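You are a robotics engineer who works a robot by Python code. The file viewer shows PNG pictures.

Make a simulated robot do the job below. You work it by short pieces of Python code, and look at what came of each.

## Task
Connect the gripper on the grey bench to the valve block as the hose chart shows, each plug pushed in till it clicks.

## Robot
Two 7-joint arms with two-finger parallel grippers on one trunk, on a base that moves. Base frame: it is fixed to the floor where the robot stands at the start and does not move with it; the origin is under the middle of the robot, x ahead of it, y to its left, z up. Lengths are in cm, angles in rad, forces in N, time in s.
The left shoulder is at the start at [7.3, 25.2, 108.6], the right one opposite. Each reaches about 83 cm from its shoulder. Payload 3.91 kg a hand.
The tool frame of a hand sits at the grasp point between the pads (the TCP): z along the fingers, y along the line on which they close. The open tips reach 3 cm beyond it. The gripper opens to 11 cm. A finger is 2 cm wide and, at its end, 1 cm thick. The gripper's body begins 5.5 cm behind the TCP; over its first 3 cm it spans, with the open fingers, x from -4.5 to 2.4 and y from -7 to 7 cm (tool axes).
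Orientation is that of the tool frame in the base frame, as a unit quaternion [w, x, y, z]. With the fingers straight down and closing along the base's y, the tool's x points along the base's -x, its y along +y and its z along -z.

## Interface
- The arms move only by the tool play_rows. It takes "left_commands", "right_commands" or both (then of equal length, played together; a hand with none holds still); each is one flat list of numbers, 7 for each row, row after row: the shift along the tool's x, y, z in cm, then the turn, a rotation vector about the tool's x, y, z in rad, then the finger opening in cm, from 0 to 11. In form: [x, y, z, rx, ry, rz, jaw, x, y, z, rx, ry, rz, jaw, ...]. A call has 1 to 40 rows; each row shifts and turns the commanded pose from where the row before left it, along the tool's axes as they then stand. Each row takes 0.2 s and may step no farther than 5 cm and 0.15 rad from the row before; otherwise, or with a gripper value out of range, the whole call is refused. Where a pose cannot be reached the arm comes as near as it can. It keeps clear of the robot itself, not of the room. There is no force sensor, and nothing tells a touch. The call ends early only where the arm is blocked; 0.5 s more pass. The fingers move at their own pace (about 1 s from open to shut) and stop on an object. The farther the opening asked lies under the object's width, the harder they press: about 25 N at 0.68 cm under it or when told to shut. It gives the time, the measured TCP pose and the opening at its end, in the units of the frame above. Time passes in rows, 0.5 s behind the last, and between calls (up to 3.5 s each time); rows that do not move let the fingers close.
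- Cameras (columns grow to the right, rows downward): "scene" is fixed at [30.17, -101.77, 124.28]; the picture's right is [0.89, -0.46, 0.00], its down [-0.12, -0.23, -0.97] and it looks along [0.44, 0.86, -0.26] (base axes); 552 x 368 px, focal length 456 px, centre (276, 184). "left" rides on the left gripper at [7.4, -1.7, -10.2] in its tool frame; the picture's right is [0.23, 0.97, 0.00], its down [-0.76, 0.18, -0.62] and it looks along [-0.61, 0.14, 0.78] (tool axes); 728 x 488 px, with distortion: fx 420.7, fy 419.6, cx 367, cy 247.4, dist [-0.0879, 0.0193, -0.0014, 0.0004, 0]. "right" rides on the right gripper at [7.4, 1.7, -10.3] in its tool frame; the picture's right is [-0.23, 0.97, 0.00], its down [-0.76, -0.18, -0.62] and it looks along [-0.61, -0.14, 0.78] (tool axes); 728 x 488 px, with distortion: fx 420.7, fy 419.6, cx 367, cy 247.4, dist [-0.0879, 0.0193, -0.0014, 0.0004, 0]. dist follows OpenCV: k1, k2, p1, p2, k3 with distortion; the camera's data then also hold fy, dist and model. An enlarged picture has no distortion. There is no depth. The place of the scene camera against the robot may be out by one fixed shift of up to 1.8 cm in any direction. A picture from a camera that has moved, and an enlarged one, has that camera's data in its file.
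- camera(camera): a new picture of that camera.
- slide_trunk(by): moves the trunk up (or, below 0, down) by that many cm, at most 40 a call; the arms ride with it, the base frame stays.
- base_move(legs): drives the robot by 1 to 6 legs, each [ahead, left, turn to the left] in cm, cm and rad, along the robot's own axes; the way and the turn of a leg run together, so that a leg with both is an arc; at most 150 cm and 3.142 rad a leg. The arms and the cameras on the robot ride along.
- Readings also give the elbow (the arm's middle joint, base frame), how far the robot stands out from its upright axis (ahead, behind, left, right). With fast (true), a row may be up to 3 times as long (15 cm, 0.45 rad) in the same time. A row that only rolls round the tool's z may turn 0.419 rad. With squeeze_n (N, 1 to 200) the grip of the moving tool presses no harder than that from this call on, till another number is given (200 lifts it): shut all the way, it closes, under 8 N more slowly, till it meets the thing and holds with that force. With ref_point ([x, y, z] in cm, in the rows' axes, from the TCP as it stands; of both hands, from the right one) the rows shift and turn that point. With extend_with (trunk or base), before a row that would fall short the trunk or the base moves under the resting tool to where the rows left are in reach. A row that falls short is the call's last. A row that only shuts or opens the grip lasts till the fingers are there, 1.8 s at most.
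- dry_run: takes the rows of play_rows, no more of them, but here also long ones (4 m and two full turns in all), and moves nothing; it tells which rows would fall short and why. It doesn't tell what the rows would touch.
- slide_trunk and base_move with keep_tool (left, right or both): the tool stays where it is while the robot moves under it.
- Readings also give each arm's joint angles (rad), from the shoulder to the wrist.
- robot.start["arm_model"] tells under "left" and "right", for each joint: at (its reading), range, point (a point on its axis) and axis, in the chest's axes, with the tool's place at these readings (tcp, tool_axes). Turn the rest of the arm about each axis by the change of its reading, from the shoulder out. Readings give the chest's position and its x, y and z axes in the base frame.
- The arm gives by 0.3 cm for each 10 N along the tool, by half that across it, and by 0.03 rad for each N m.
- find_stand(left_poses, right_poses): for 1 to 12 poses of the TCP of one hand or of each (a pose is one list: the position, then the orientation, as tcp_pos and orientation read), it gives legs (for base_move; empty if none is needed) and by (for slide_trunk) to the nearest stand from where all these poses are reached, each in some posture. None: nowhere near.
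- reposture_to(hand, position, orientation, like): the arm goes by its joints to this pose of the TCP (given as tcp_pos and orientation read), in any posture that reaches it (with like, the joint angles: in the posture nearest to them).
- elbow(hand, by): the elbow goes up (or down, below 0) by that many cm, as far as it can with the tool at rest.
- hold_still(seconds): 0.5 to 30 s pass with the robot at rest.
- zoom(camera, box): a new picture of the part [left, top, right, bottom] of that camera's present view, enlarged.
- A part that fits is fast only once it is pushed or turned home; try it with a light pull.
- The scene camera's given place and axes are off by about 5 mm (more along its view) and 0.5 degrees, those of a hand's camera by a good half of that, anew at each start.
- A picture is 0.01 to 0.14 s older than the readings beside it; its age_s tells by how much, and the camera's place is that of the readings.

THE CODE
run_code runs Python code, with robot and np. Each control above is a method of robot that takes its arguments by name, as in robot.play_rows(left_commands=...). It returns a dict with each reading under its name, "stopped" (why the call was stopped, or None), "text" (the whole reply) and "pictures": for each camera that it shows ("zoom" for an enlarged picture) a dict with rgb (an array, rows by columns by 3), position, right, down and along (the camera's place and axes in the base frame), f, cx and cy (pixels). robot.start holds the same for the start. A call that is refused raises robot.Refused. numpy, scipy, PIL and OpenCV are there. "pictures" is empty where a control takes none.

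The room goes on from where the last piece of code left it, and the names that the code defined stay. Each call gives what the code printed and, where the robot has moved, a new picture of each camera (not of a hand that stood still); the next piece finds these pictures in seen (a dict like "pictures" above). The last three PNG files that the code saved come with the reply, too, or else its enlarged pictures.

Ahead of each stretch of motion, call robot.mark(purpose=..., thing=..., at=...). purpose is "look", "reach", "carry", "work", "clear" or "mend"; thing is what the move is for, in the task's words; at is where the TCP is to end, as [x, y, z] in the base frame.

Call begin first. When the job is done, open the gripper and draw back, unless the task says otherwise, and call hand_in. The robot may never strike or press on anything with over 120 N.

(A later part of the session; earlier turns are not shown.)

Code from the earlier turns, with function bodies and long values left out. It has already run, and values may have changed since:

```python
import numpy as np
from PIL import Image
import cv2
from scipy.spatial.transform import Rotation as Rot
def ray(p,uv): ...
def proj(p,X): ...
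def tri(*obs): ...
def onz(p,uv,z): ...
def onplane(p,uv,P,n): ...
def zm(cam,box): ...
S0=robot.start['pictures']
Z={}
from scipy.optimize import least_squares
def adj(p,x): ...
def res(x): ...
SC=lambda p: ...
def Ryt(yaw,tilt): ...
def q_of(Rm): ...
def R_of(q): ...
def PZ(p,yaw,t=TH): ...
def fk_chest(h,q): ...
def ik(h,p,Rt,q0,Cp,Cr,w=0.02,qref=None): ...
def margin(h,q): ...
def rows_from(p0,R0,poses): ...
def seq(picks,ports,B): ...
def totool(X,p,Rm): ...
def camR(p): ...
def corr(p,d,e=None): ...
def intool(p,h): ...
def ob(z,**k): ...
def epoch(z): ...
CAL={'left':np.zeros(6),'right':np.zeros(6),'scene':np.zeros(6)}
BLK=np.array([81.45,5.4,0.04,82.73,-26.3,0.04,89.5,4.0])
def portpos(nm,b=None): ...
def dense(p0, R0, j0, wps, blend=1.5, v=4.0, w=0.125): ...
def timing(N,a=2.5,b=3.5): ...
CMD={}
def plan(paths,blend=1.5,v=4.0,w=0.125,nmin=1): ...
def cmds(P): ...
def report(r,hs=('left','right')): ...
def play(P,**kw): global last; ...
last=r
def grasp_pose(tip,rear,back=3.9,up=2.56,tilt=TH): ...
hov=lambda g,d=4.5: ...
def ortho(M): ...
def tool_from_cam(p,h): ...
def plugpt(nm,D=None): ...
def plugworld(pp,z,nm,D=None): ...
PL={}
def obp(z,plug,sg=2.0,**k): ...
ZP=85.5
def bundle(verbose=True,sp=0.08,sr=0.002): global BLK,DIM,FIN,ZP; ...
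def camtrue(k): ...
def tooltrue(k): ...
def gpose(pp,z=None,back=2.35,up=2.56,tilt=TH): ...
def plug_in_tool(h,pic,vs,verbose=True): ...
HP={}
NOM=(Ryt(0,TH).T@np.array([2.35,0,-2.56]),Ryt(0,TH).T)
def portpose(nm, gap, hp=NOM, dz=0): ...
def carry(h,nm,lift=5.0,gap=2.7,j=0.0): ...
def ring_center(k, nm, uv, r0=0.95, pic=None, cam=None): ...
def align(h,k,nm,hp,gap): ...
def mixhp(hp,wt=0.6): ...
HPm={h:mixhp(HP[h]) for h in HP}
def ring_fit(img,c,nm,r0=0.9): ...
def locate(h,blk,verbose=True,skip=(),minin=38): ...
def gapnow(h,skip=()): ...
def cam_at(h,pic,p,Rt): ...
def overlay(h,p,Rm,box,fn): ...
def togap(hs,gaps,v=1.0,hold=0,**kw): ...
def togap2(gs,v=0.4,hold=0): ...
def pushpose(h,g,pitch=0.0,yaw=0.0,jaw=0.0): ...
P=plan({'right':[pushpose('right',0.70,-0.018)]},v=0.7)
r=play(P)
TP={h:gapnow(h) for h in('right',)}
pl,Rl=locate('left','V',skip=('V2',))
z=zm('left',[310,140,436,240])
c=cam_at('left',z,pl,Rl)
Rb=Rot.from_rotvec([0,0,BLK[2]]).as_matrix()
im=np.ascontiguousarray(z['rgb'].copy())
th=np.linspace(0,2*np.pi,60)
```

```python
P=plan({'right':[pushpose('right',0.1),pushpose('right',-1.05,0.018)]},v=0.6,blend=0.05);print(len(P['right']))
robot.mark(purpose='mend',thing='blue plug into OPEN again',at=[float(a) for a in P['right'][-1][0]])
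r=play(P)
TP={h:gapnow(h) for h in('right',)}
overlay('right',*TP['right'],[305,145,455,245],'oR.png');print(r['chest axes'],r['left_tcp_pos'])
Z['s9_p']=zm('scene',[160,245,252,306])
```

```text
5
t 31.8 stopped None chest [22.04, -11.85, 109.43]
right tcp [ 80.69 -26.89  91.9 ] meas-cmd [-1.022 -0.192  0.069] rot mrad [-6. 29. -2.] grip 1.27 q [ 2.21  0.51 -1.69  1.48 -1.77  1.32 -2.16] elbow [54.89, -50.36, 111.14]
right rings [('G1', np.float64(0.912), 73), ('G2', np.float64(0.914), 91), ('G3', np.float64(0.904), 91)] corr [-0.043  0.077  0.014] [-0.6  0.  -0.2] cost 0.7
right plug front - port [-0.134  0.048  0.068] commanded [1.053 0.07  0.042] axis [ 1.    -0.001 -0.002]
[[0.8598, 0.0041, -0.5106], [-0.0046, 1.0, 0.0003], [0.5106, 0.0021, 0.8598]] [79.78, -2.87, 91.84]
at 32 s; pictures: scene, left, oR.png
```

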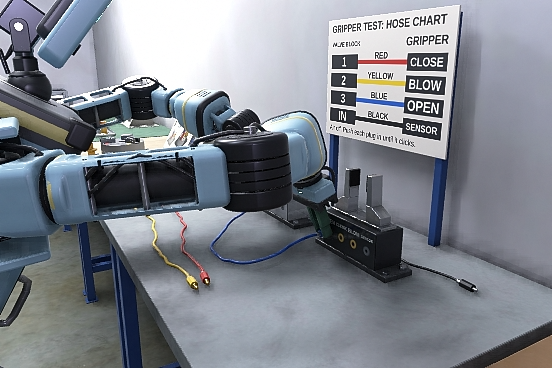

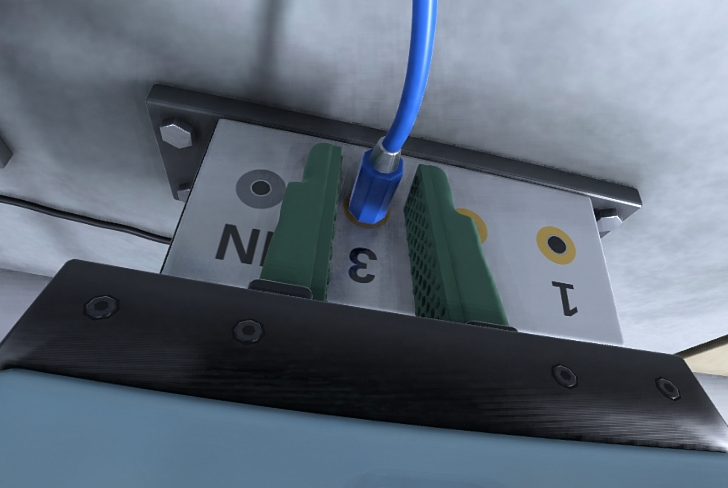

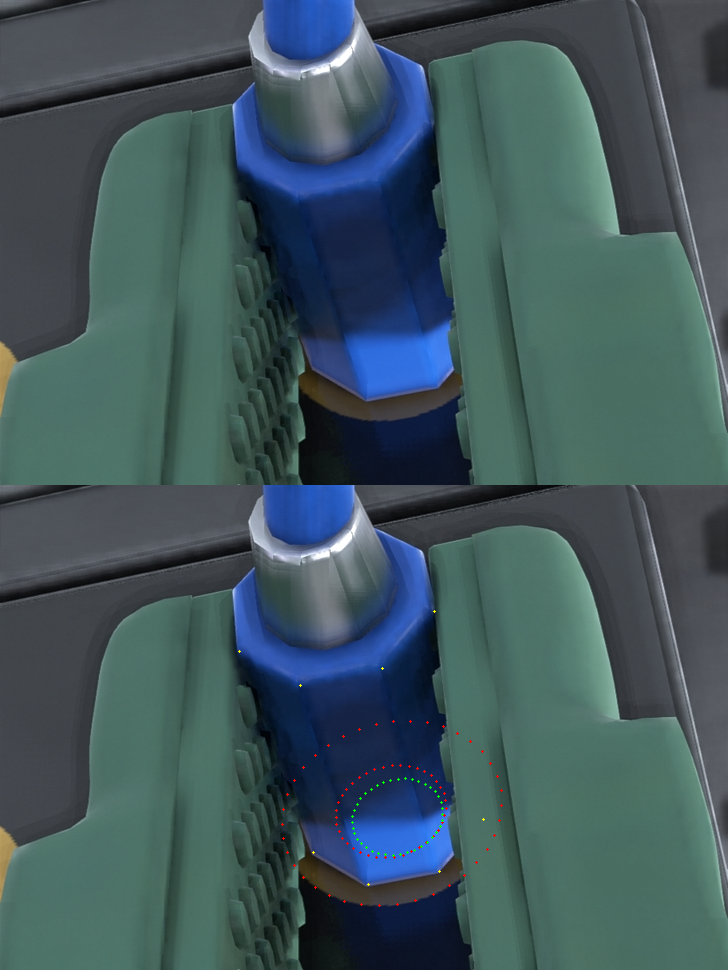

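```python
Z['s9_p']=zm('scene',[160,245,252,306])
Z['s9_q']=zm('scene',[100,180,284,302])
```

```text
at 32 s; pictures: 190_zoom.png, 191_zoom.png
```

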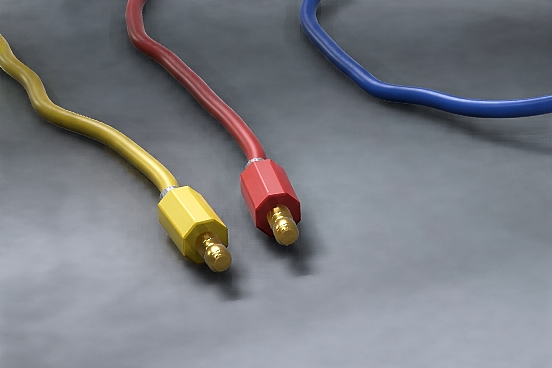

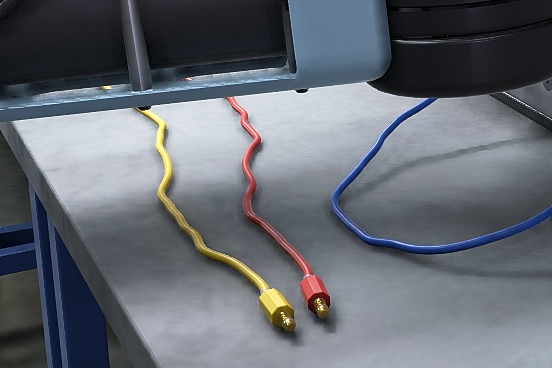

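```python
c=corr(Z['s9_p'],CAL['scene'])
def plug_fit(c,vs,x0,verbose=True):
    s=least_squares(lambda x:(proj(c,[plugworld(x,ZP,k) for k in vs])-np.array(list(vs.values()))).ravel(),x0)
    if verbose:print('plug',s.x,'rms',np.sqrt(np.mean(s.fun**2)).round(1))
    return s.x
y_=plug_fit(c,dict(tip=(221,262),rear=(168,189)),PL['yR']);r_=plug_fit(c,dict(tip=(288,235),rear=(256,160)),PL['rR'])
print(PL['yR'])
c=corr(Z['s9_q'],CAL['scene'])
for uv in[(300,262),(250,210),(250,170),(255,135),(232,102),(190,79)]:print('red',onz(c,uv,85.2))
for uv in[(240,265),(200,248),(163,195),(163,125),(105,87)]:print('yellow',onz(c,uv,85.2))
for uv in[(335,200),(370,240),(430,250)]:print('blue',onz(c,uv,85.2))
print(proj(c,[plugworld(PL['rL'],ZP,'rear'),plugworld(PL['yL'],ZP,'rear')]))
```

```text
plug [ 51.978 -29.428  -1.555] rms 2.4
plug [ 54.543 -28.741  -1.706] rms 2.5
[ 51.983 -29.505  -1.56 ]
red [ 55.497 -22.155  85.2  ]
red [ 55.037 -12.206  85.2  ]
red [57.268 -4.607 85.2  ]
red [59.886  2.861 85.2  ]
red [60.531 12.102 85.2  ]
red [58.877 20.514 85.2  ]
yellow [ 51.855 -20.751  85.2  ]
yellow [ 50.192 -16.916  85.2  ]
yellow [50.117 -6.474 85.2  ]
yellow [53.672  8.904 85.2  ]
yellow [51.33  21.791 85.2  ]
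blue [ 61.098 -13.321  85.2  ]
blue [ 60.848 -21.069  85.2  ]
blue [ 63.85  -24.455  85.2  ]
[[169.226  63.19 ]
 [ 97.258  73.562]]
at 32 s; pictures: none, as the robot has not moved
```

```python
def release(hs,j=2.6,g=0.08):
    P=plan({h:[pushpose(h,g)] for h in hs},v=0.7)
    for h in P:P[h].append((P[h][-1][0],P[h][-1][1],j))
    return P
P=release(['right'])
robot.mark(purpose='clear',thing='blue plugs',at=[float(a) for a in P['right'][-1][0]])
r=play(P)
print('left now',r['left_tcp_pos'],CMD['left'][0])
PL['rR']=r_
def retreat(h,j=2.6):
    p,Rm,_=CMD[h];return [(p-Rm[:,2]*2.0+[-0.2,0,0],Rm,j),(p+[-3.5,0,4.5],Rm,j)]
def approach(g,j,d=4.0):
    return [(g[0]-g[1][:,2]*(d+3.5),g[1],j),(g[0]-g[1][:,2]*d,g[1],j)]
gL=gpose(PL['rL']);gR=gpose(PL['rR'])
P=plan({'left':retreat('left')+approach(gL,3.4),'right':retreat('right')+approach(gR,2.6)},blend=1.6)
d=robot.dry_run(**cmds(P));print(len(P['left']),d['text'])
if 'short' not in d['text']:
    robot.mark(purpose='reach',thing='red hose plugs',at=[float(a) for a in gR[0]])
    r=play(P)
```

```text
t 32.7 stopped None chest [22.4, -11.94, 109.46]
right tcp [ 80.52 -26.74  91.88] meas-cmd [-0.108 -0.003 -0.006] rot mrad [-2. -1. -1.] grip 2.57 q [ 2.21  0.52 -1.68  1.51 -1.78  1.31 -2.15] elbow [54.51, -51.1, 111.1]
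left now [79.96, -2.71, 91.7] [79.661 -2.862 91.892]
19 every row is in reach
t 37.6 stopped None chest [22.33, -11.88, 109.74]
left tcp [58.05 25.01 91.87] meas-cmd [-0.021  0.151 -0.044] rot mrad [-2. -3.  6.] grip 3.36 q [ 2.57  1.13 -2.08  2.19 -1.63  1.7  -0.52] elbow [39.48, 42.38, 114.69]
right tcp [ 54.89 -25.06  91.88] meas-cmd [-0.156 -0.003 -0.034] rot mrad [ 1. -6.  4.] grip 2.57 q [ 2.4   0.45 -1.84  2.13 -1.35  1.66  0.18] elbow [54.42, -48.74, 116.8]
at 38 s; pictures: scene, right, left
```

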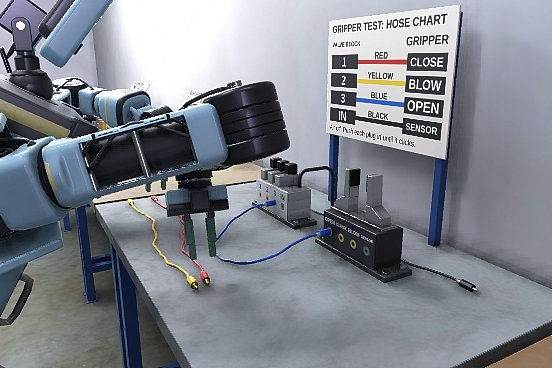

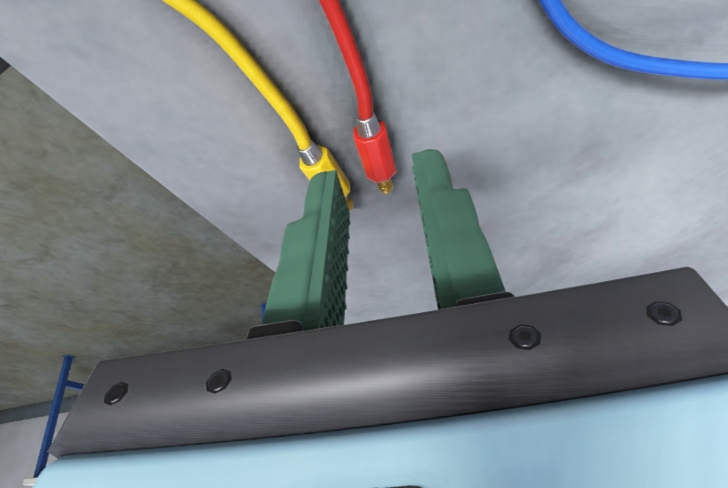

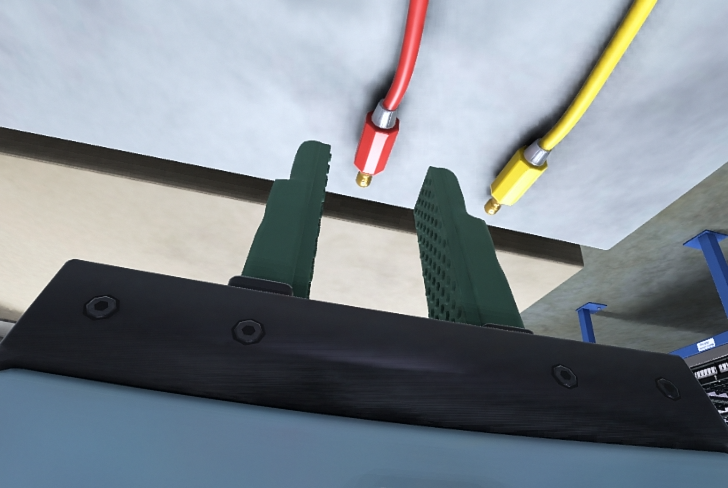

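```python
Z['l10_b']=zm('left',[290,85,460,198])
Z['r10_b']=zm('right',[280,100,450,213])
Z['s10']=zm('scene',[250,188,342,249])
```

```text
at 38 s; pictures: 196_zoom.png, 197_zoom.png, 198_zoom.png
```

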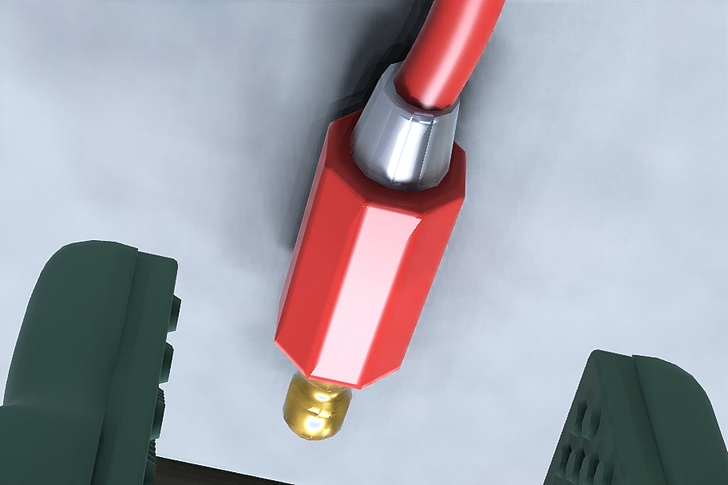

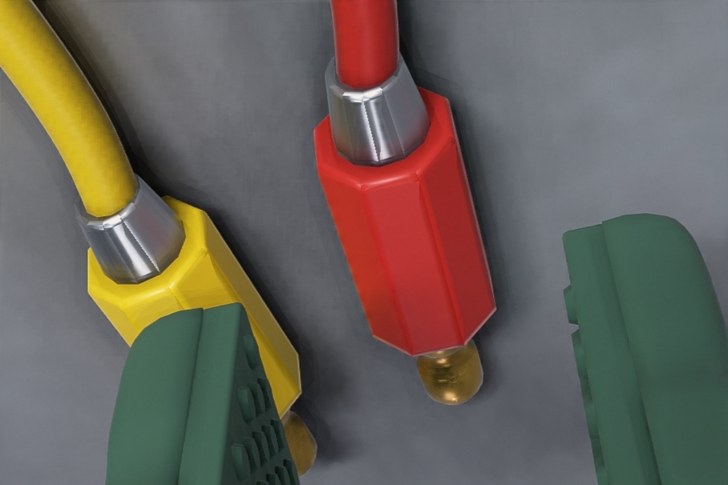

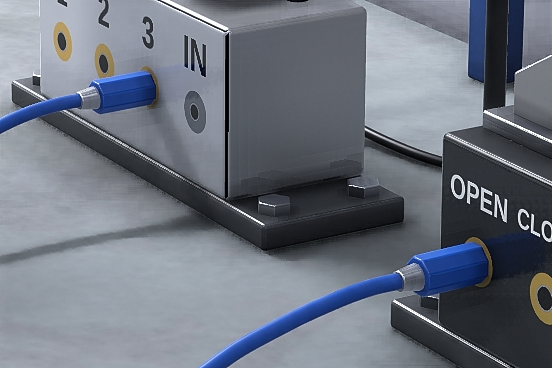

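```python
def toolnow(h,pic):
    pc,Rc=tool_from_cam(pic,h);pm=np.array(last[h+'_tcp_pos']);Rm=R_of(last[h+'_orientation'])
    print(h,'cam-cmd',pc-CMD[h][0],'tcp-cmd',pm-CMD[h][0])
    return (pc+pm+CMD[h][0])/3,Rot.from_matrix([Rc,Rm]).mean().as_matrix()
TN={'left':toolnow('left',Z['l10_b']),'right':toolnow('right',Z['r10_b'])}
cl=cam_at('left',Z['l10_b'],*TN['left']);cr=cam_at('right',Z['r10_b'],*TN['right'])
PL['rL']=plug_fit(cl,dict(rtr=(366,200),rtl=(422,216),rur=(326,163),rul=(466,194),rdr=(329,124),rdl=(466,152),ftr=(308,377),ftl=(360,390),fur=(274,341),ful=(401,368)),PL['rL'])
PL['rR']=plug_fit(cr,dict(rtr=(361,186),rtl=(420,175),rur=(317,171),rul=(454,135),rdr=(314,129),rdl=(449,99),ftr=(413,357),ftl=(465,345),fur=(373,335),ful=(497,309)),PL['rR'])
yy=plug_fit(cr,dict(rur=(88,290),rdr=(88,251),rul=(207,252),rdl=(205,212),ful=(301,392),fdl=(299,353)),PL['yR'])
gL=gpose(PL['rL']);gR=gpose(PL['rR'])
print('yellow side in right grasp frame',[(gR[1].T@(plugworld(yy,ZP,k)-gR[0])).round(2) for k in('ful','rul')])
```

```text
left cam-cmd [ 0.077  0.181 -0.077] tcp-cmd [-0.021  0.151 -0.044]
right cam-cmd [-0.005 -0.028 -0.162] tcp-cmd [-0.156 -0.003 -0.034]
plug [57.737 28.844  1.613] rms 1.3
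plug [ 54.324 -29.066  -1.701] rms 1.4
plug [ 51.866 -29.557  -1.558] rms 1.0
yellow side in right grasp frame [array([-2.1 , -1.69,  3.18]), array([ 0.26, -2.05,  2.33])]
at 38 s; pictures: none, as the robot has not moved
```

```python
for h in TN:CMD[h]=(*TN[h],CMD[h][2])
def grab(gs):
    w_={}
    for h,(p,Rm,j) in gs.items():w_[h]=[(p-Rm[:,2]*1.8,Rm,j),(p,Rm,j)]
    P=plan(w_,v=1.8,blend=0.3)
    for h in P:
        j=gs[h][2];P[h]=[(a,b,j) for a,b,_ in P[h]];P[h]+=[P[h][-1],(P[h][-1][0],P[h][-1][1],0.0)]
    return P
P=grab({'left':(gL[0],gL[1],2.6),'right':(gR[0]+gR[1][:,1]*0.29,gR[1],2.15)});print(len(P['left']))
robot.mark(purpose='reach',thing='red hose plugs',at=[float(a) for a in gR[0]])
r=play(P)
Z['l11_b']=zm('left',[300,135,460,242])
Z['r11_b']=zm('right',[300,138,460,245])
```

```text
6
t 39.3 stopped None chest [22.32, -11.87, 109.71]
left tcp [57.77 26.45 88.25] meas-cmd [-0.066 -0.046  0.094] rot mrad [ 1. -1. -2.] grip 1.31 q [ 2.52  1.16 -2.14  2.18 -1.72  1.62 -0.54] elbow [38.8, 42.88, 113.35]
right tcp [ 54.9  -26.81  88.08] meas-cmd [-0.016 -0.037 -0.076] rot mrad [2. 0. 1.] grip 1.32 q [ 2.36  0.48 -1.92  2.15 -1.44  1.6   0.18] elbow [54.27, -50.1, 115.09]
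at 39 s; pictures: scene, right, left, 200_zoom.png, 201_zoom.png
```

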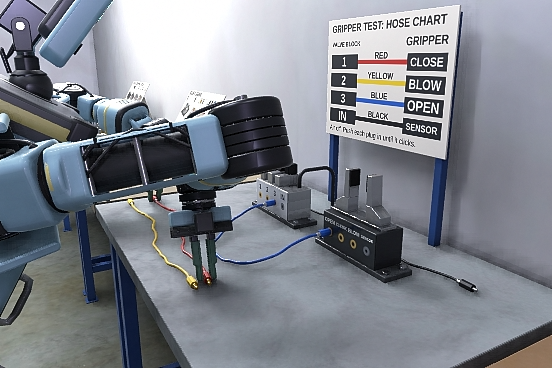

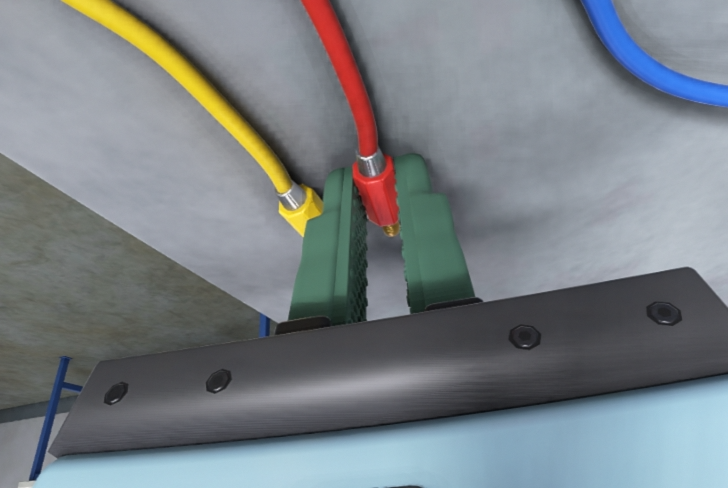

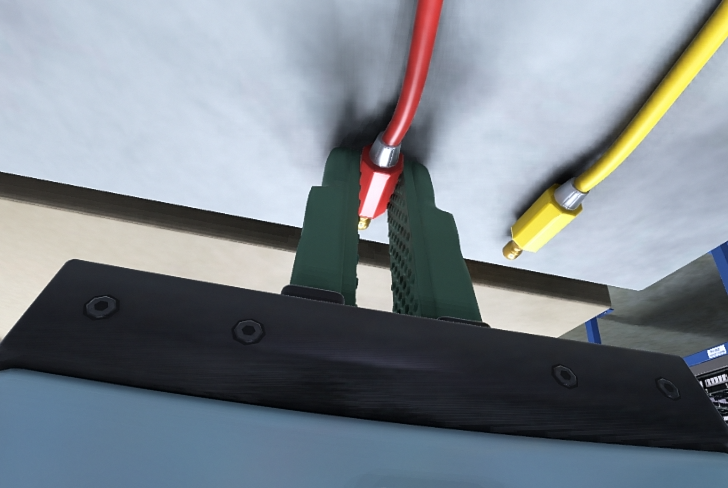

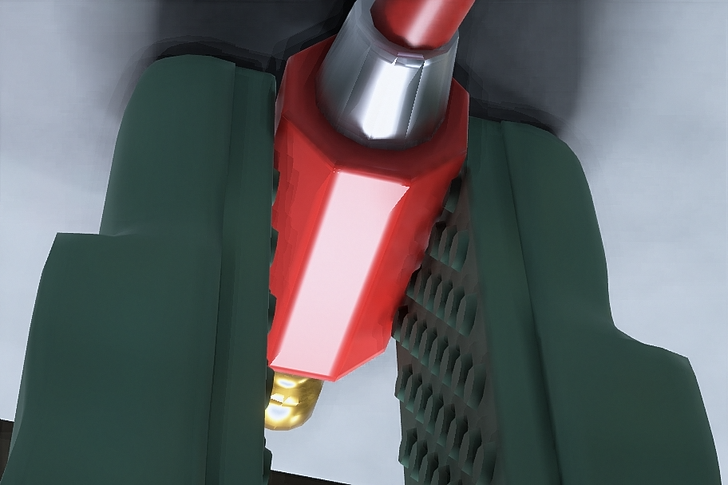

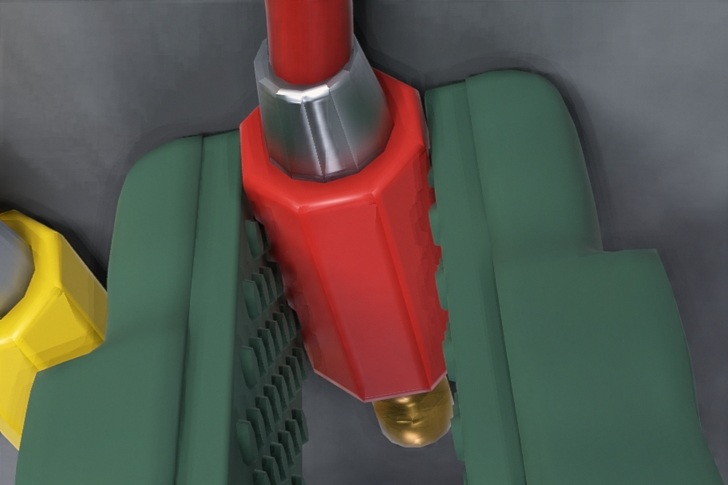

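```python
HP['left']=plug_in_tool('left',Z['l11_b'],dict(rtr=(336,168),rtl=(411,184),rur=(279,117),rul=(466,156),rdr=(287,59),rdl=(468,95),ftl=(333,381),ful=(385,349)))
HP['right']=plug_in_tool('right',Z['r11_b'],dict(rtr=(301,208),rtl=(375,198),rur=(244,186),rul=(426,145),rdr=(240,125),rdl=(418,89),ftr=(366,402),ftl=(432,390),fur=(313,370)))
OLD=dict(HPm)
def hold_est(h,hp,du=-0.0,sd=0.07):
    # slide the fitted plug along the line of sight, weighing the fit against the known grasp height
    o=corr(intool(S0[h],h),CAL[h])['position'];d=(hp[0]-o)/np.linalg.norm(hp[0]-o);u=NOM[1][:,2]
    t=-((hp[0]-NOM[0])@u-du)/(d@u);wt=0.1**2/(0.1**2+(sd/abs(d@u))**2)
    p=hp[0]+d*t*wt;print(h,'along/left/up against nominal',NOM[1].T@(p-NOM[0]))
    return p,Rot.from_matrix([hp[1],NOM[1]]).mean(weights=[.6,.4]).as_matrix()
HPm={h:hold_est(h,HP[h]) for h in HP}
print({h:NOM[1].T@(OLD[h][0]-NOM[0]) for h in OLD})
OFF={'left':np.array([0,-0.03,0.04]),'right':np.array([0,0.05,0.055])}
PORT={'left':'V0','right':'G1'}
def carry(h,lift=10.0,gap=2.6):
    p,Rm,_=CMD[h];nm=PORT[h];a,Ra=portpose(nm,gap,HPm[h]);b,_=portpose(nm,gap+3.5,HPm[h],dz=lift-4.2);c,_=portpose(nm,gap+1.5,HPm[h],dz=0.6)
    return [(p+[0,0,lift],Rm,0),(b,Ra,0),(c,Ra,0),(a+OFF[h],Ra,0)]
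P=plan({h:carry(h) for h in('left','right')},blend=2.2)
d=robot.dry_run(**cmds(P));print(len(P['left']),d['text'])
if 'short' not in d['text']:
    robot.mark(purpose='carry',thing='red hose to port 1 and CLOSE',at=[float(a) for a in P['right'][-1][0]])
    r=play(P)
    TP={h:gapnow(h,skip=('V2','G0')) for h in('left','right')}
    overlay('left',*TP['left'],[290,150,455,260],'oL.png');overlay('right',*TP['right'],[300,155,465,265],'oR.png')
```

```text
left plug front in tool [-1.218  0.017  3.298] rot [-0.016  0.012  0.004] sd [0.048 0.017 0.075 0.01  0.008 0.005] rms px 1.5
right plug front in tool [-1.339 -0.017  3.248] rot [ 0.009 -0.003 -0.003] sd [0.054 0.014 0.077 0.01  0.008 0.004] rms px 1.7
left along/left/up against nominal [-0.145  0.007 -0.069]
right along/left/up against nominal [-0.    -0.015 -0.02 ]
{'left': array([0.007, 0.008, 0.003]), 'right': array([-0.024, -0.001,  0.025])}
21 every row is in reach
t 43.9 stopped None chest [22.33, -11.93, 109.99]
left tcp [77.17  4.8  92.11] meas-cmd [ 0.08  -0.246  0.138] rot mrad [3. 0. 1.] grip 1.32 q [ 2.36  0.57 -1.9   1.67 -1.71  1.22 -1.98] elbow [52.71, 28.92, 115.35]
right tcp [ 78.19 -30.83  91.75] meas-cmd [-0.062 -0.025 -0.208] rot mrad [-6.  7. -8.] grip 1.32 q [ 2.24  0.64 -1.76  1.64 -1.76  1.28 -2.13] elbow [52.48, -54.57, 112.62]
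left rings [('V1', np.float64(0.904), 91), ('V3', np.float64(0.907), 91)] corr [-0.038  0.024 -0.051] [ 0.8  0.2 -0.5] cost 0.4
left plug front - port [-2.565 -0.166  0.098] commanded [-2.601 -0.03   0.04 ] axis [ 1. -0. -0.]
right rings [('G3', np.float64(0.905), 91)] corr [-0.026 -0.068  0.019] [-0.2 -0.  -0.3] cost 0.4
right plug front - port [-2.693  0.044 -0.15 ] commanded [-2.598  0.05   0.055] axis [ 1.    -0.005 -0.005]
at 44 s; pictures: scene, right, left, oL.png, oR.png
```

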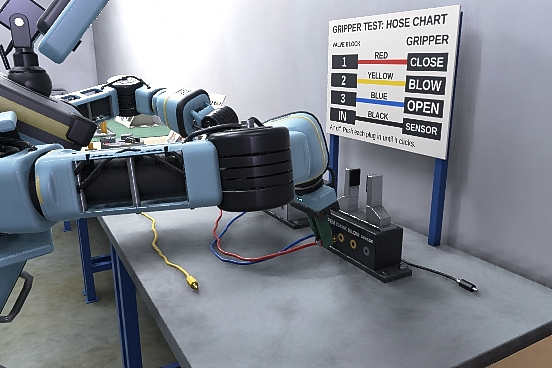

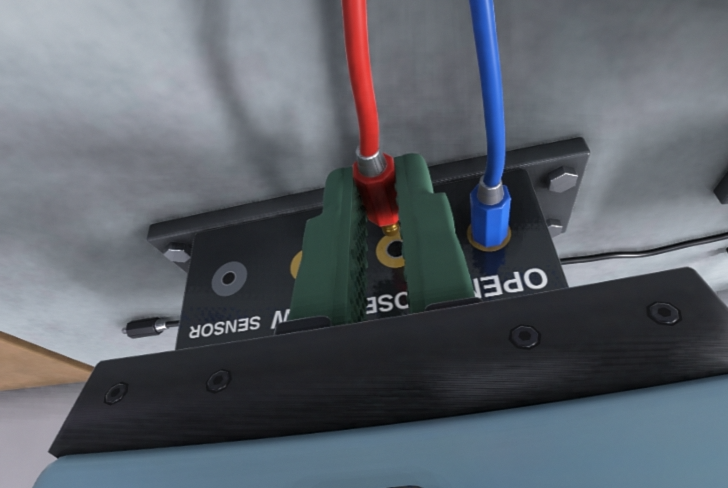

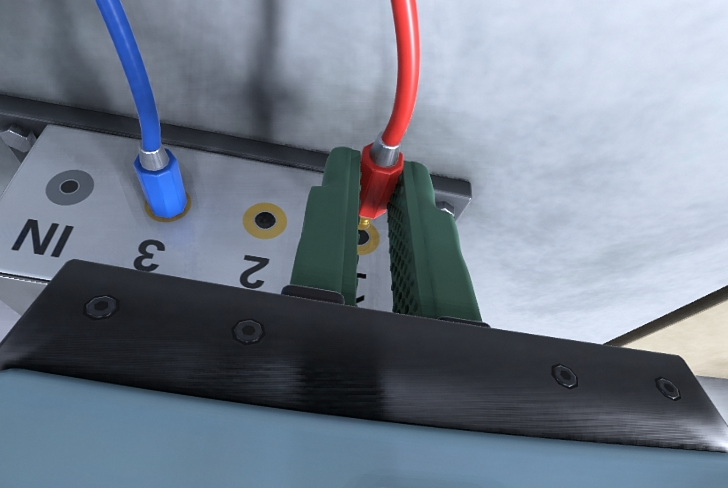

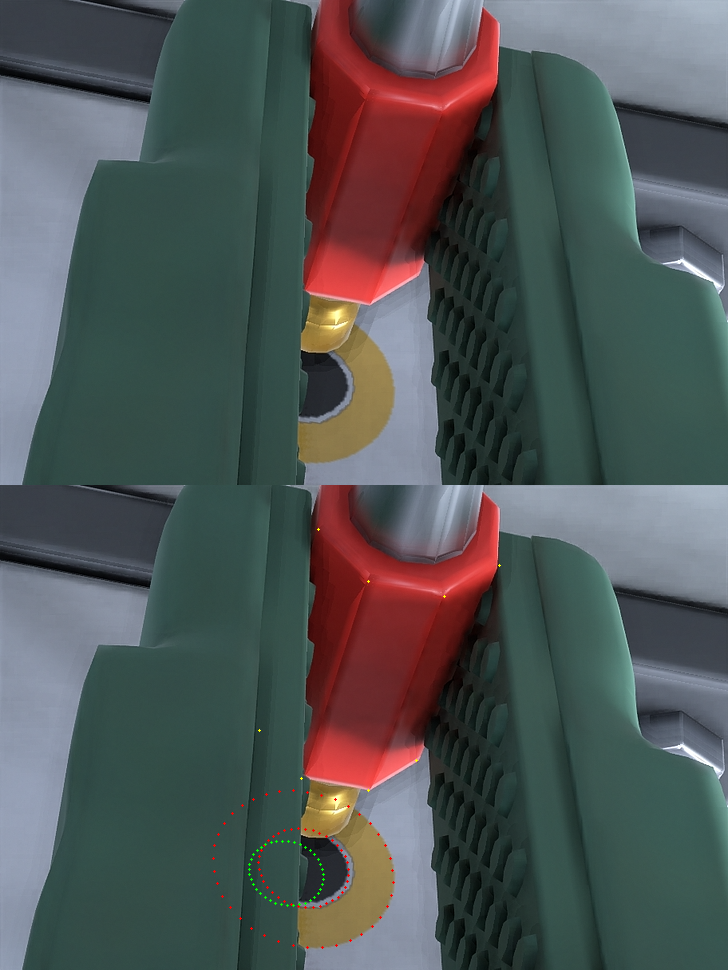

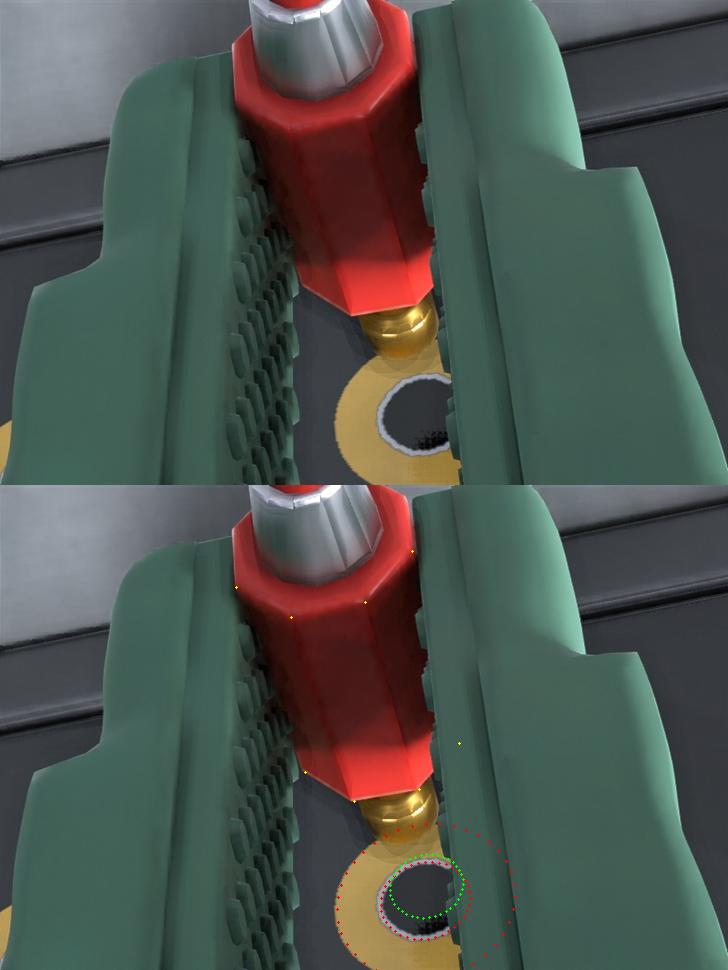

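```python
def gapnow(h,skip=(),minin=28):
    nm=PORT[h];p,Rm=locate(h,nm[0],skip=tuple(skip),minin=minin);hp=HPm[h];y=BLK[2] if nm[0]=='V' else BLK[5];Rb=Rot.from_rotvec([0,0,y]).as_matrix()
    a=Rb.T@(p+Rm@hp[0]-portpos(nm));b=Rb.T@(CMD[h][0]+CMD[h][1]@hp[0]-portpos(nm))
    print(h,'plug front - port',a,'commanded',b,'axis',Rb.T@Rm@hp[1][:,0]);return p,Rm
TP={h:gapnow(h) for h in('left','right')}
```

```text
left rings [('V0', np.float64(0.898), 38), ('V1', np.float64(0.904), 91), ('V2', np.float64(0.904), 62), ('V3', np.float64(0.907), 91)] corr [-0.032  0.024 -0.055] [ 0.7  0.2 -0.7] cost 0.6
left plug front - port [-2.558 -0.167  0.095] commanded [-2.601 -0.03   0.04 ] axis [ 1. -0. -0.]
right rings [('G0', np.float64(0.913), 64), ('G1', np.float64(0.916), 46), ('G2', np.float64(0.9), 28), ('G3', np.float64(0.905), 91)] corr [-0.034 -0.056  0.019] [-0.7 -0.  -0.4] cost 1.4
right plug front - port [-2.7    0.054 -0.151] commanded [-2.598  0.05   0.055] axis [ 1.    -0.005 -0.005]
at 44 s; pictures: 221_zoom.png, 222_zoom.png, 223_zoom.png
```

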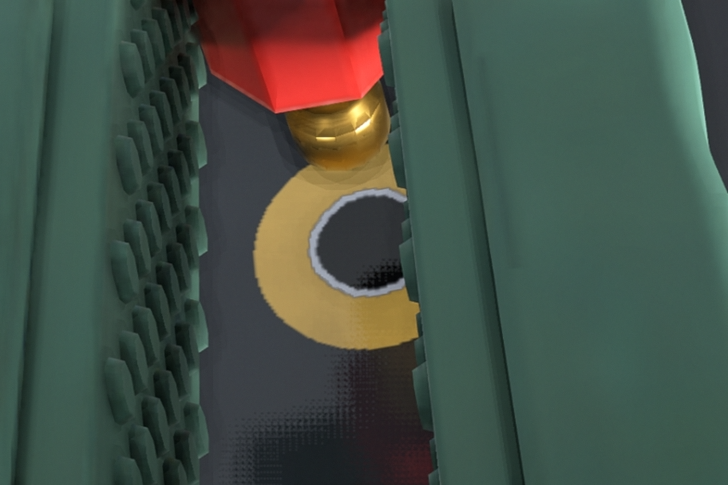

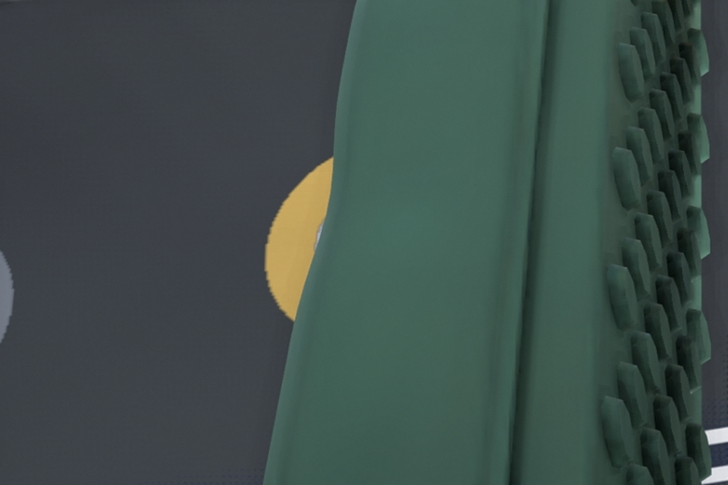

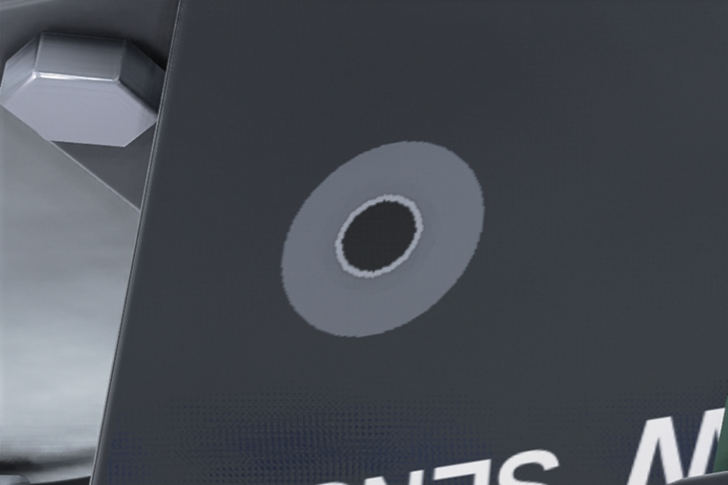

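```python
def gapval(h,p,Rm):
    nm=PORT[h];y=BLK[2] if nm[0]=='V' else BLK[5];Rb=Rot.from_rotvec([0,0,y]).as_matrix();return Rb.T@(p+Rm@HPm[h][0]-portpos(nm))
def insert(hs,thing,end=-0.85):
    global TP
    for h in hs:CMD[h]=(*TP[h],0.0)
    P=plan({h:[pushpose(h,2.1),pushpose(h,1.3),pushpose(h,0.5,0.005)] for h in hs},v=0.7,blend=0.1)
    robot.mark(purpose='work',thing=thing,at=[float(a) for a in pushpose(hs[-1],0)[0]])
    play(P);TP={h:gapnow(h) for h in hs}
    if all(gapval(h,*TP[h])[0]>-1.12 for h in hs):
        play(plan({h:[pushpose(h,end,0.016)] for h in hs},v=0.6));TP={h:gapnow(h) for h in hs}
    else:print('not pressed: a plug has not entered far enough')
def views(hs):
    for h in hs:overlay(h,*TP[h],[300,140,450,240] if h=='left' else [305,145,455,245],'o%s.png'%h[0].upper())
insert(['left','right'],'red plugs into port 1 and CLOSE');views(['left','right'])
```

```text
t 45.6 stopped None chest [22.16, -12.0, 110.02]
left tcp [78.92  5.07 92.09] meas-cmd [-0.256 -0.049  0.132] rot mrad [ 1.  3. -2.] grip 1.31 q [ 2.34  0.55 -1.89  1.59 -1.7   1.21 -2.03] elbow [53.26, 28.21, 115.4]
right tcp [ 80.18 -30.84  91.99] meas-cmd [-0.158 -0.108  0.047] rot mrad [3. 7. 2.] grip 1.32 q [ 2.23  0.61 -1.74  1.55 -1.74  1.27 -2.2 ] elbow [52.85, -53.87, 112.02]
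left rings [('V1', np.float64(0.903), 91), ('V2', np.float64(0.904), 63), ('V3', np.float64(0.907), 91)] corr [-0.056 -0.016 -0.149] [0.1 0.3 0.1] cost 1.7
left plug front - port [-0.768 -0.029  0.061] commanded [-0.501 -0.03   0.037] axis [1.    0.    0.003]
right rings [('G0', np.float64(0.911), 66), ('G1', np.float64(0.804), 30), ('G2', np.float64(0.914), 62), ('G3', np.float64(0.906), 91)] corr [-0.065  0.063 -0.105] [-1.2  0.2  0.3] cost 14.2
right plug front - port [-0.723  0.031  0.013] commanded [-0.498  0.05   0.052] axis [1.    0.002 0.   ]
t 46.5 stopped None chest [21.78, -11.86, 110.15]
left tcp [79.62  5.15 92.23] meas-cmd [-0.876 -0.015  0.305] rot mrad [ 4. 20.  3.] grip 1.31 q [ 2.33  0.52 -1.89  1.53 -1.69  1.21 -2.07] elbow [53.29, 27.48, 115.18]
right tcp [ 80.79 -30.73  91.91] meas-cmd [-0.869 -0.044  0.001] rot mrad [-0. 18.  7.] grip 1.32 q [ 2.22  0.59 -1.74  1.5  -1.74  1.26 -2.23] elbow [53.29, -53.19, 112.08]
left rings [('V1', np.float64(0.903), 91), ('V2', np.float64(0.906), 63), ('V3', np.float64(0.905), 91)] corr [-0.034 -0.011 -0.144] [ 1.2  0.3 -0.6] cost 1.8
left plug front - port [-0.117 -0.029  0.063] commanded [ 0.849 -0.03   0.029] axis [1.    0.001 0.003]
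right rings [('G0', np.float64(0.911), 66), ('G1', np.float64(0.674), 35), ('G2', np.float64(0.911), 75), ('G3', np.float64(0.904), 91)] corr [-0.049 -0.094 -0.035] [-0.5  0.1 -0.6] cost 4.3
right plug front - port [-0.009  0.026  0.017] commanded [0.852 0.05  0.044] axis [1.    0.003 0.004]
at 47 s; pictures: scene, right, left, oL.png, oR.png
```

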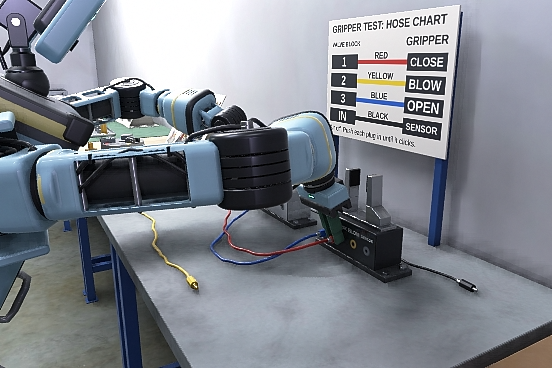

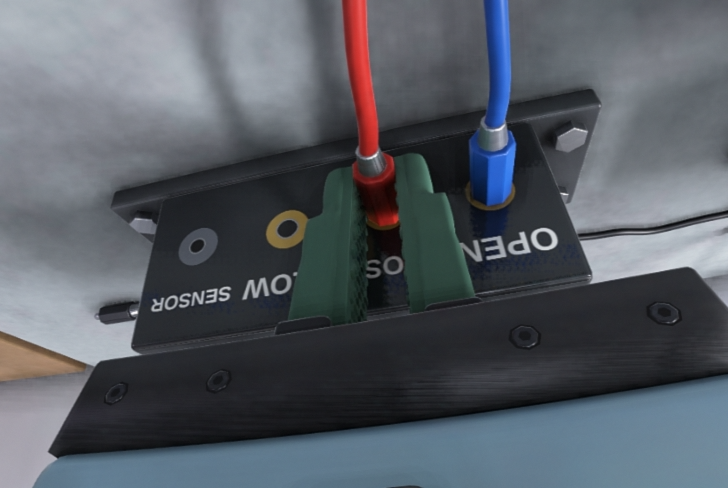

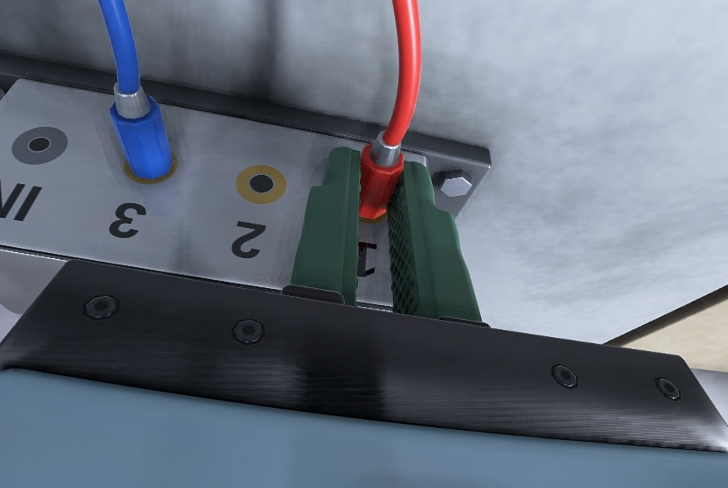

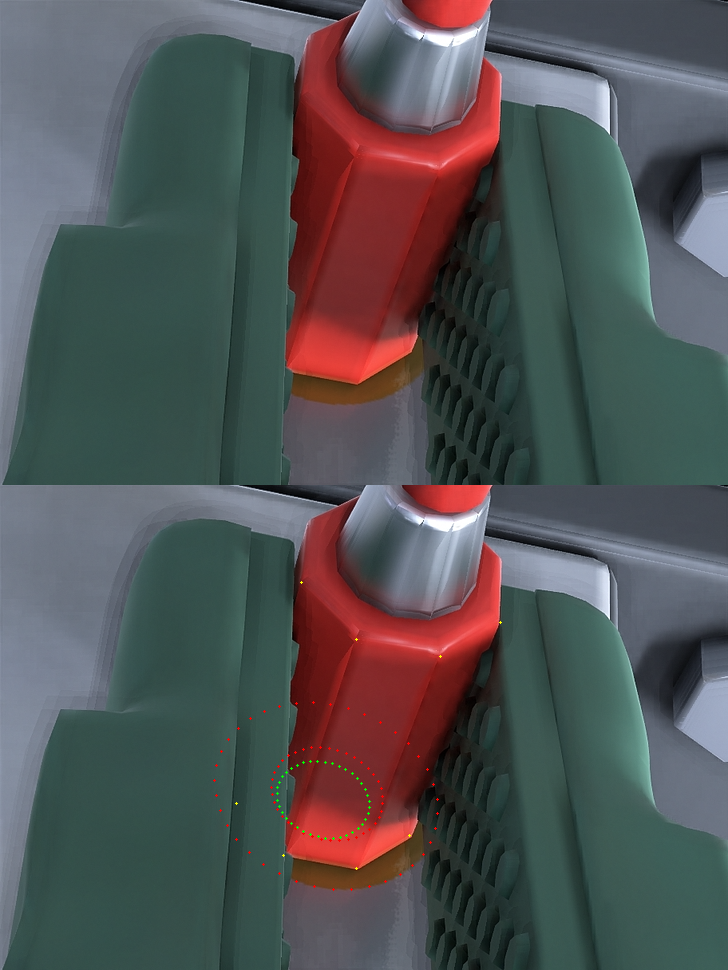

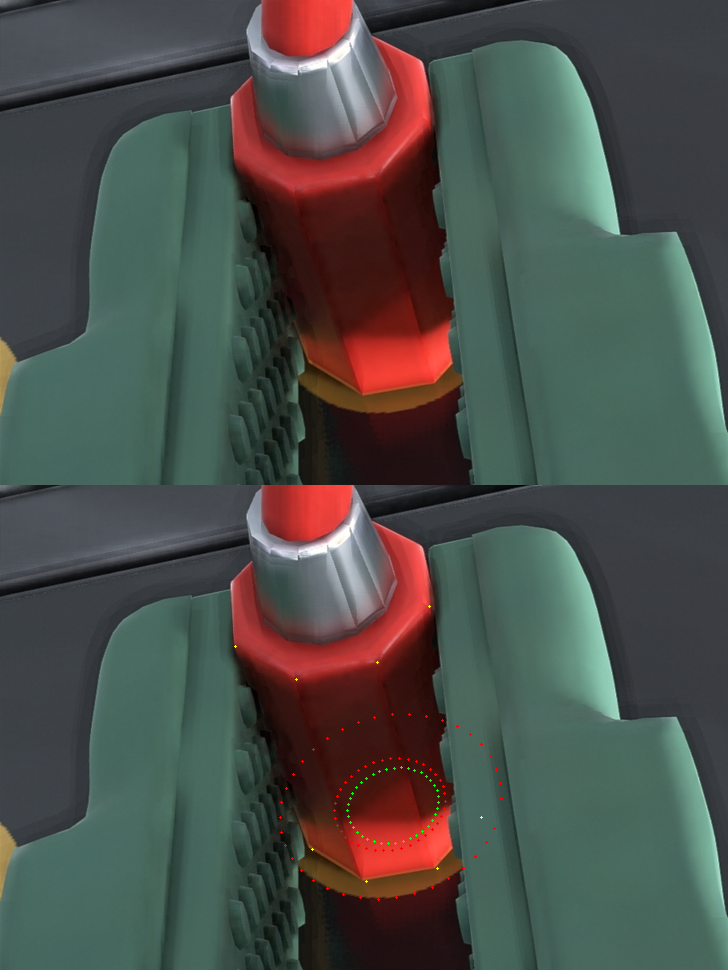

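```python
def gapnow(h,skip=(),minin=28,quiet=False):
    nm=PORT[h];hp=HPm[h];y=BLK[2] if nm[0]=='V' else BLK[5];Rb=Rot.from_rotvec([0,0,y]).as_matrix()
    b=Rb.T@(CMD[h][0]+CMD[h][1]@hp[0]-portpos(nm))
    p,Rm=locate(h,nm[0],skip=tuple(skip)+((nm,) if b[0]>-2 else ()),minin=minin)
    a=Rb.T@(p+Rm@hp[0]-portpos(nm))
    print(h,'plug front - port',a,'gap if concentric %.3f'%(-a[0]-a[2]*1.33),'commanded',b,'axis',Rb.T@Rm@hp[1][:,0]);return p,Rm
TP={h:gapnow(h) for h in('left','right')}
def tug(hs,thing,lag=0.28):
    global TP
    g={h:-gapval(h,*TP[h])[0] for h in hs}
    P=plan({h:[pushpose(h,g[h]+lag,-0.008)] for h in hs},v=0.7)
    robot.mark(purpose='work',thing=thing,at=[float(a) for a in P[hs[-1]][-1][0]])
    play(P);TP={h:gapnow(h) for h in hs}
tug(['left','right'],'light pull on the red plugs',0.32);views(['left','right'])
```

```text
left rings [('V1', np.float64(0.903), 91), ('V2', np.float64(0.905), 64), ('V3', np.float64(0.905), 91)] corr [-0.034 -0.011 -0.144] [ 1.3  0.3 -0.6] cost 1.8
left plug front - port [-0.117 -0.029  0.063] gap if concentric 0.033 commanded [ 0.849 -0.03   0.029] axis [1.    0.001 0.003]
right rings [('G0', np.float64(0.91), 65), ('G2', np.float64(0.911), 76), ('G3', np.float64(0.903), 91)] corr [-0.04  -0.098 -0.03 ] [ 0.3  0.1 -1. ] cost 1.1
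right plug front - port [-0.001  0.023  0.022] gap if concentric -0.028 commanded [0.852 0.05  0.044] axis [1.    0.003 0.004]
t 47.6 stopped None chest [22.43, -11.91, 110.08]
left tcp [79.6   5.16 92.22] meas-cmd [0.328 0.039 0.225] rot mrad [ 3. -8. -1.] grip 1.31 q [ 2.33  0.54 -1.89  1.57 -1.7   1.21 -2.05] elbow [53.24, 28.08, 115.28]
right tcp [ 80.79 -30.74  91.92] meas-cmd [ 0.239 -0.014 -0.063] rot mrad [ 4. -6.  4.] grip 1.32 q [ 2.23  0.6  -1.74  1.52 -1.74  1.27 -2.22] elbow [53.41, -53.28, 112.5]
left rings [('V1', np.float64(0.904), 91), ('V2', np.float64(0.904), 63), ('V3', np.float64(0.907), 91)] corr [-0.06   0.057 -0.073] [ 0.4  0.2 -0.4] cost 0.9
left plug front - port [-0.112 -0.026  0.062] gap if concentric 0.030 commanded [-0.438 -0.03   0.046] axis [ 1.    -0.001 -0.003]
right rings [('G0', np.float64(0.914), 64), ('G2', np.float64(0.92), 73), ('G3', np.float64(0.912), 91)] corr [ 0.017 -0.111  0.008] [-1.3 -0.1  0. ] cost 1.5
right plug front - port [-0.01   0.025  0.029] gap if concentric -0.028 commanded [-0.319  0.05   0.061] axis [ 1.     0.003 -0.005]
at 48 s; pictures: scene, oL.png, oR.png
```

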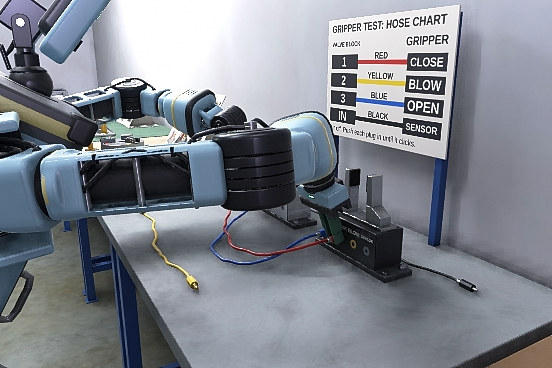

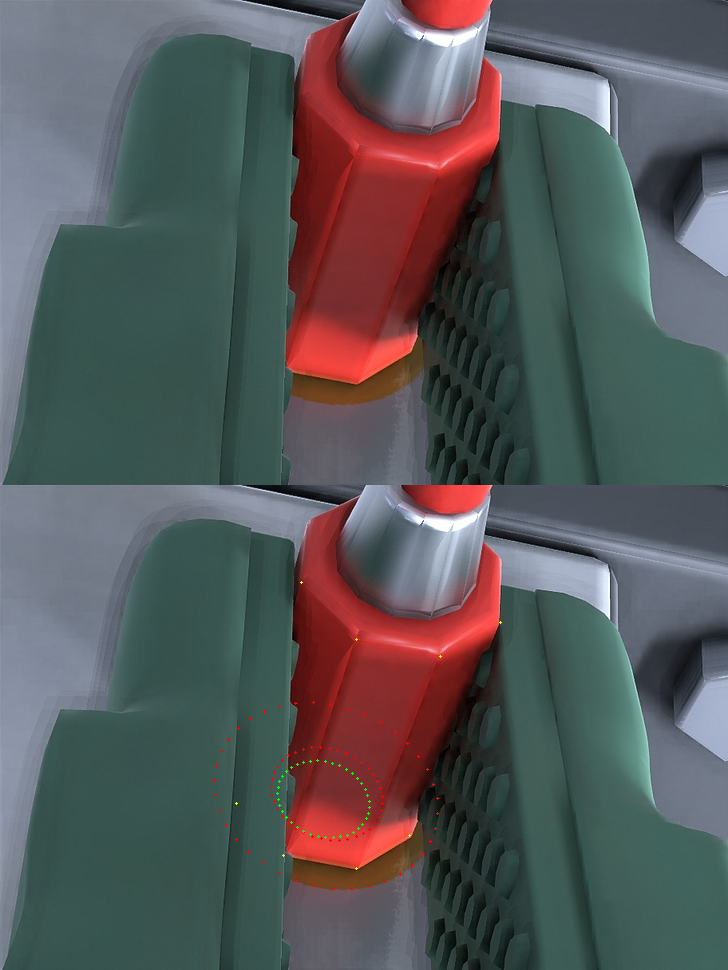

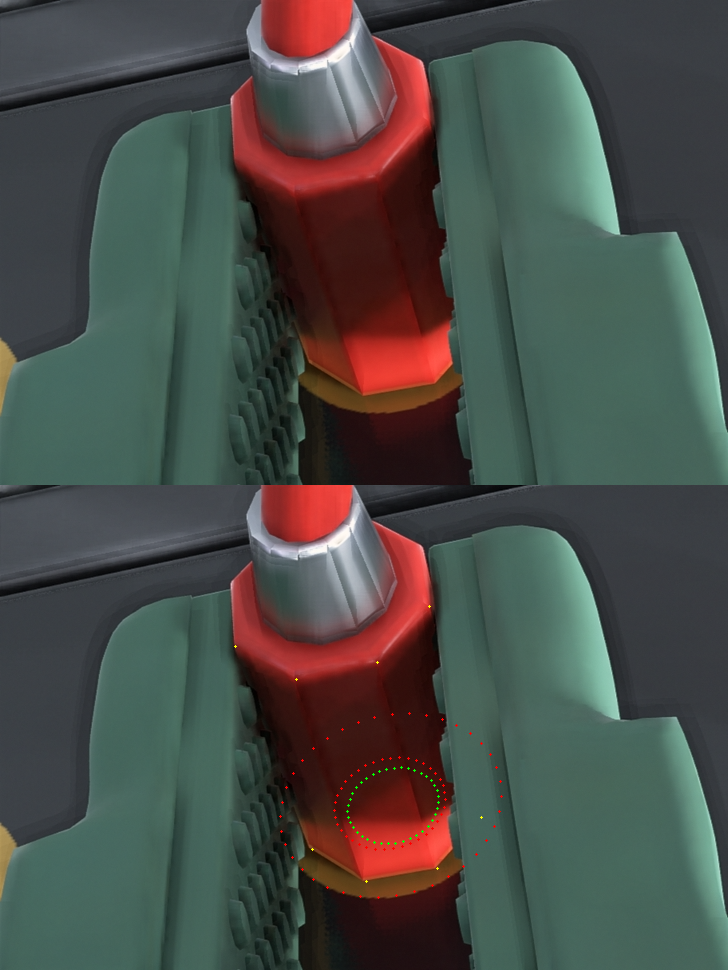

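```python
def release(hs,j=2.6):
    P={h:[(*pushpose(h,-gapval(h,*TP[h])[0])[:2],0.0),(*pushpose(h,-gapval(h,*TP[h])[0])[:2],j)] for h in hs}
    return P
P=release(['left','right'])
robot.mark(purpose='clear',thing='red plugs',at=[float(a) for a in P['right'][-1][0]])
r=play(P)
Z['r12_c']=zm('right',[330,130,530,263]);Z['l12_c']=zm('left',[100,90,420,303])
PL['yR']=yy
gL=gpose(PL['yL']);gR=gpose(PL['yR'])
P=plan({'left':retreat('left')+approach(gL,3.2),'right':retreat('right')+approach(gR,3.2)},blend=1.6)
P2={h:P[h]+[(g[0],g[1],3.0)] for h,g in(('left',gL),('right',gR))}
d=robot.dry_run(**cmds(P2));print(len(P['left']),d['text'])
if 'short' not in d['text']:
    robot.mark(purpose='reach',thing='yellow hose plugs',at=[float(a) for a in gR[0]])
    r=play(P)
    Z['l13_b']=zm('left',[290,85,460,198])
    Z['r13_b']=zm('right',[290,95,460,208])
```

```text
t 48.5 stopped None chest [22.17, -11.89, 110.11]
left tcp [79.48  5.06 91.86] meas-cmd [-0.097 -0.072 -0.112] rot mrad [1. 4. 0.] grip 2.56 q [ 2.33  0.53 -1.88  1.56 -1.69  1.21 -2.05] elbow [53.28, 27.85, 115.08]
right tcp [ 80.8  -30.75  91.96] meas-cmd [-0.04  -0.035  0.002] rot mrad [ 3. -3.  4.] grip 2.58 q [ 2.23  0.6  -1.74  1.52 -1.74  1.26 -2.22] elbow [53.57, -53.21, 112.29]
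18 every row is in reach
t 52.4 stopped None chest [22.17, -11.89, 110.11]
left tcp [51.24 24.8  91.89] meas-cmd [-0.034  0.077 -0.024] rot mrad [ 1.  4. -3.] grip 3.19 q [ 2.58  1.27 -2.07  2.43 -1.66  1.76 -0.45] elbow [35.06, 44.29, 113.39]
right tcp [ 51.65 -26.04  91.86] meas-cmd [-0.168 -0.2   -0.054] rot mrad [ 1. -1.  3.] grip 3.08 q [ 2.38  0.47 -1.82  2.27 -1.39  1.66  0.17] elbow [54.21, -49.21, 117.11]
at 52 s; pictures: scene, right, left, 271_zoom.png, 274_zoom.png, 275_zoom.png
```

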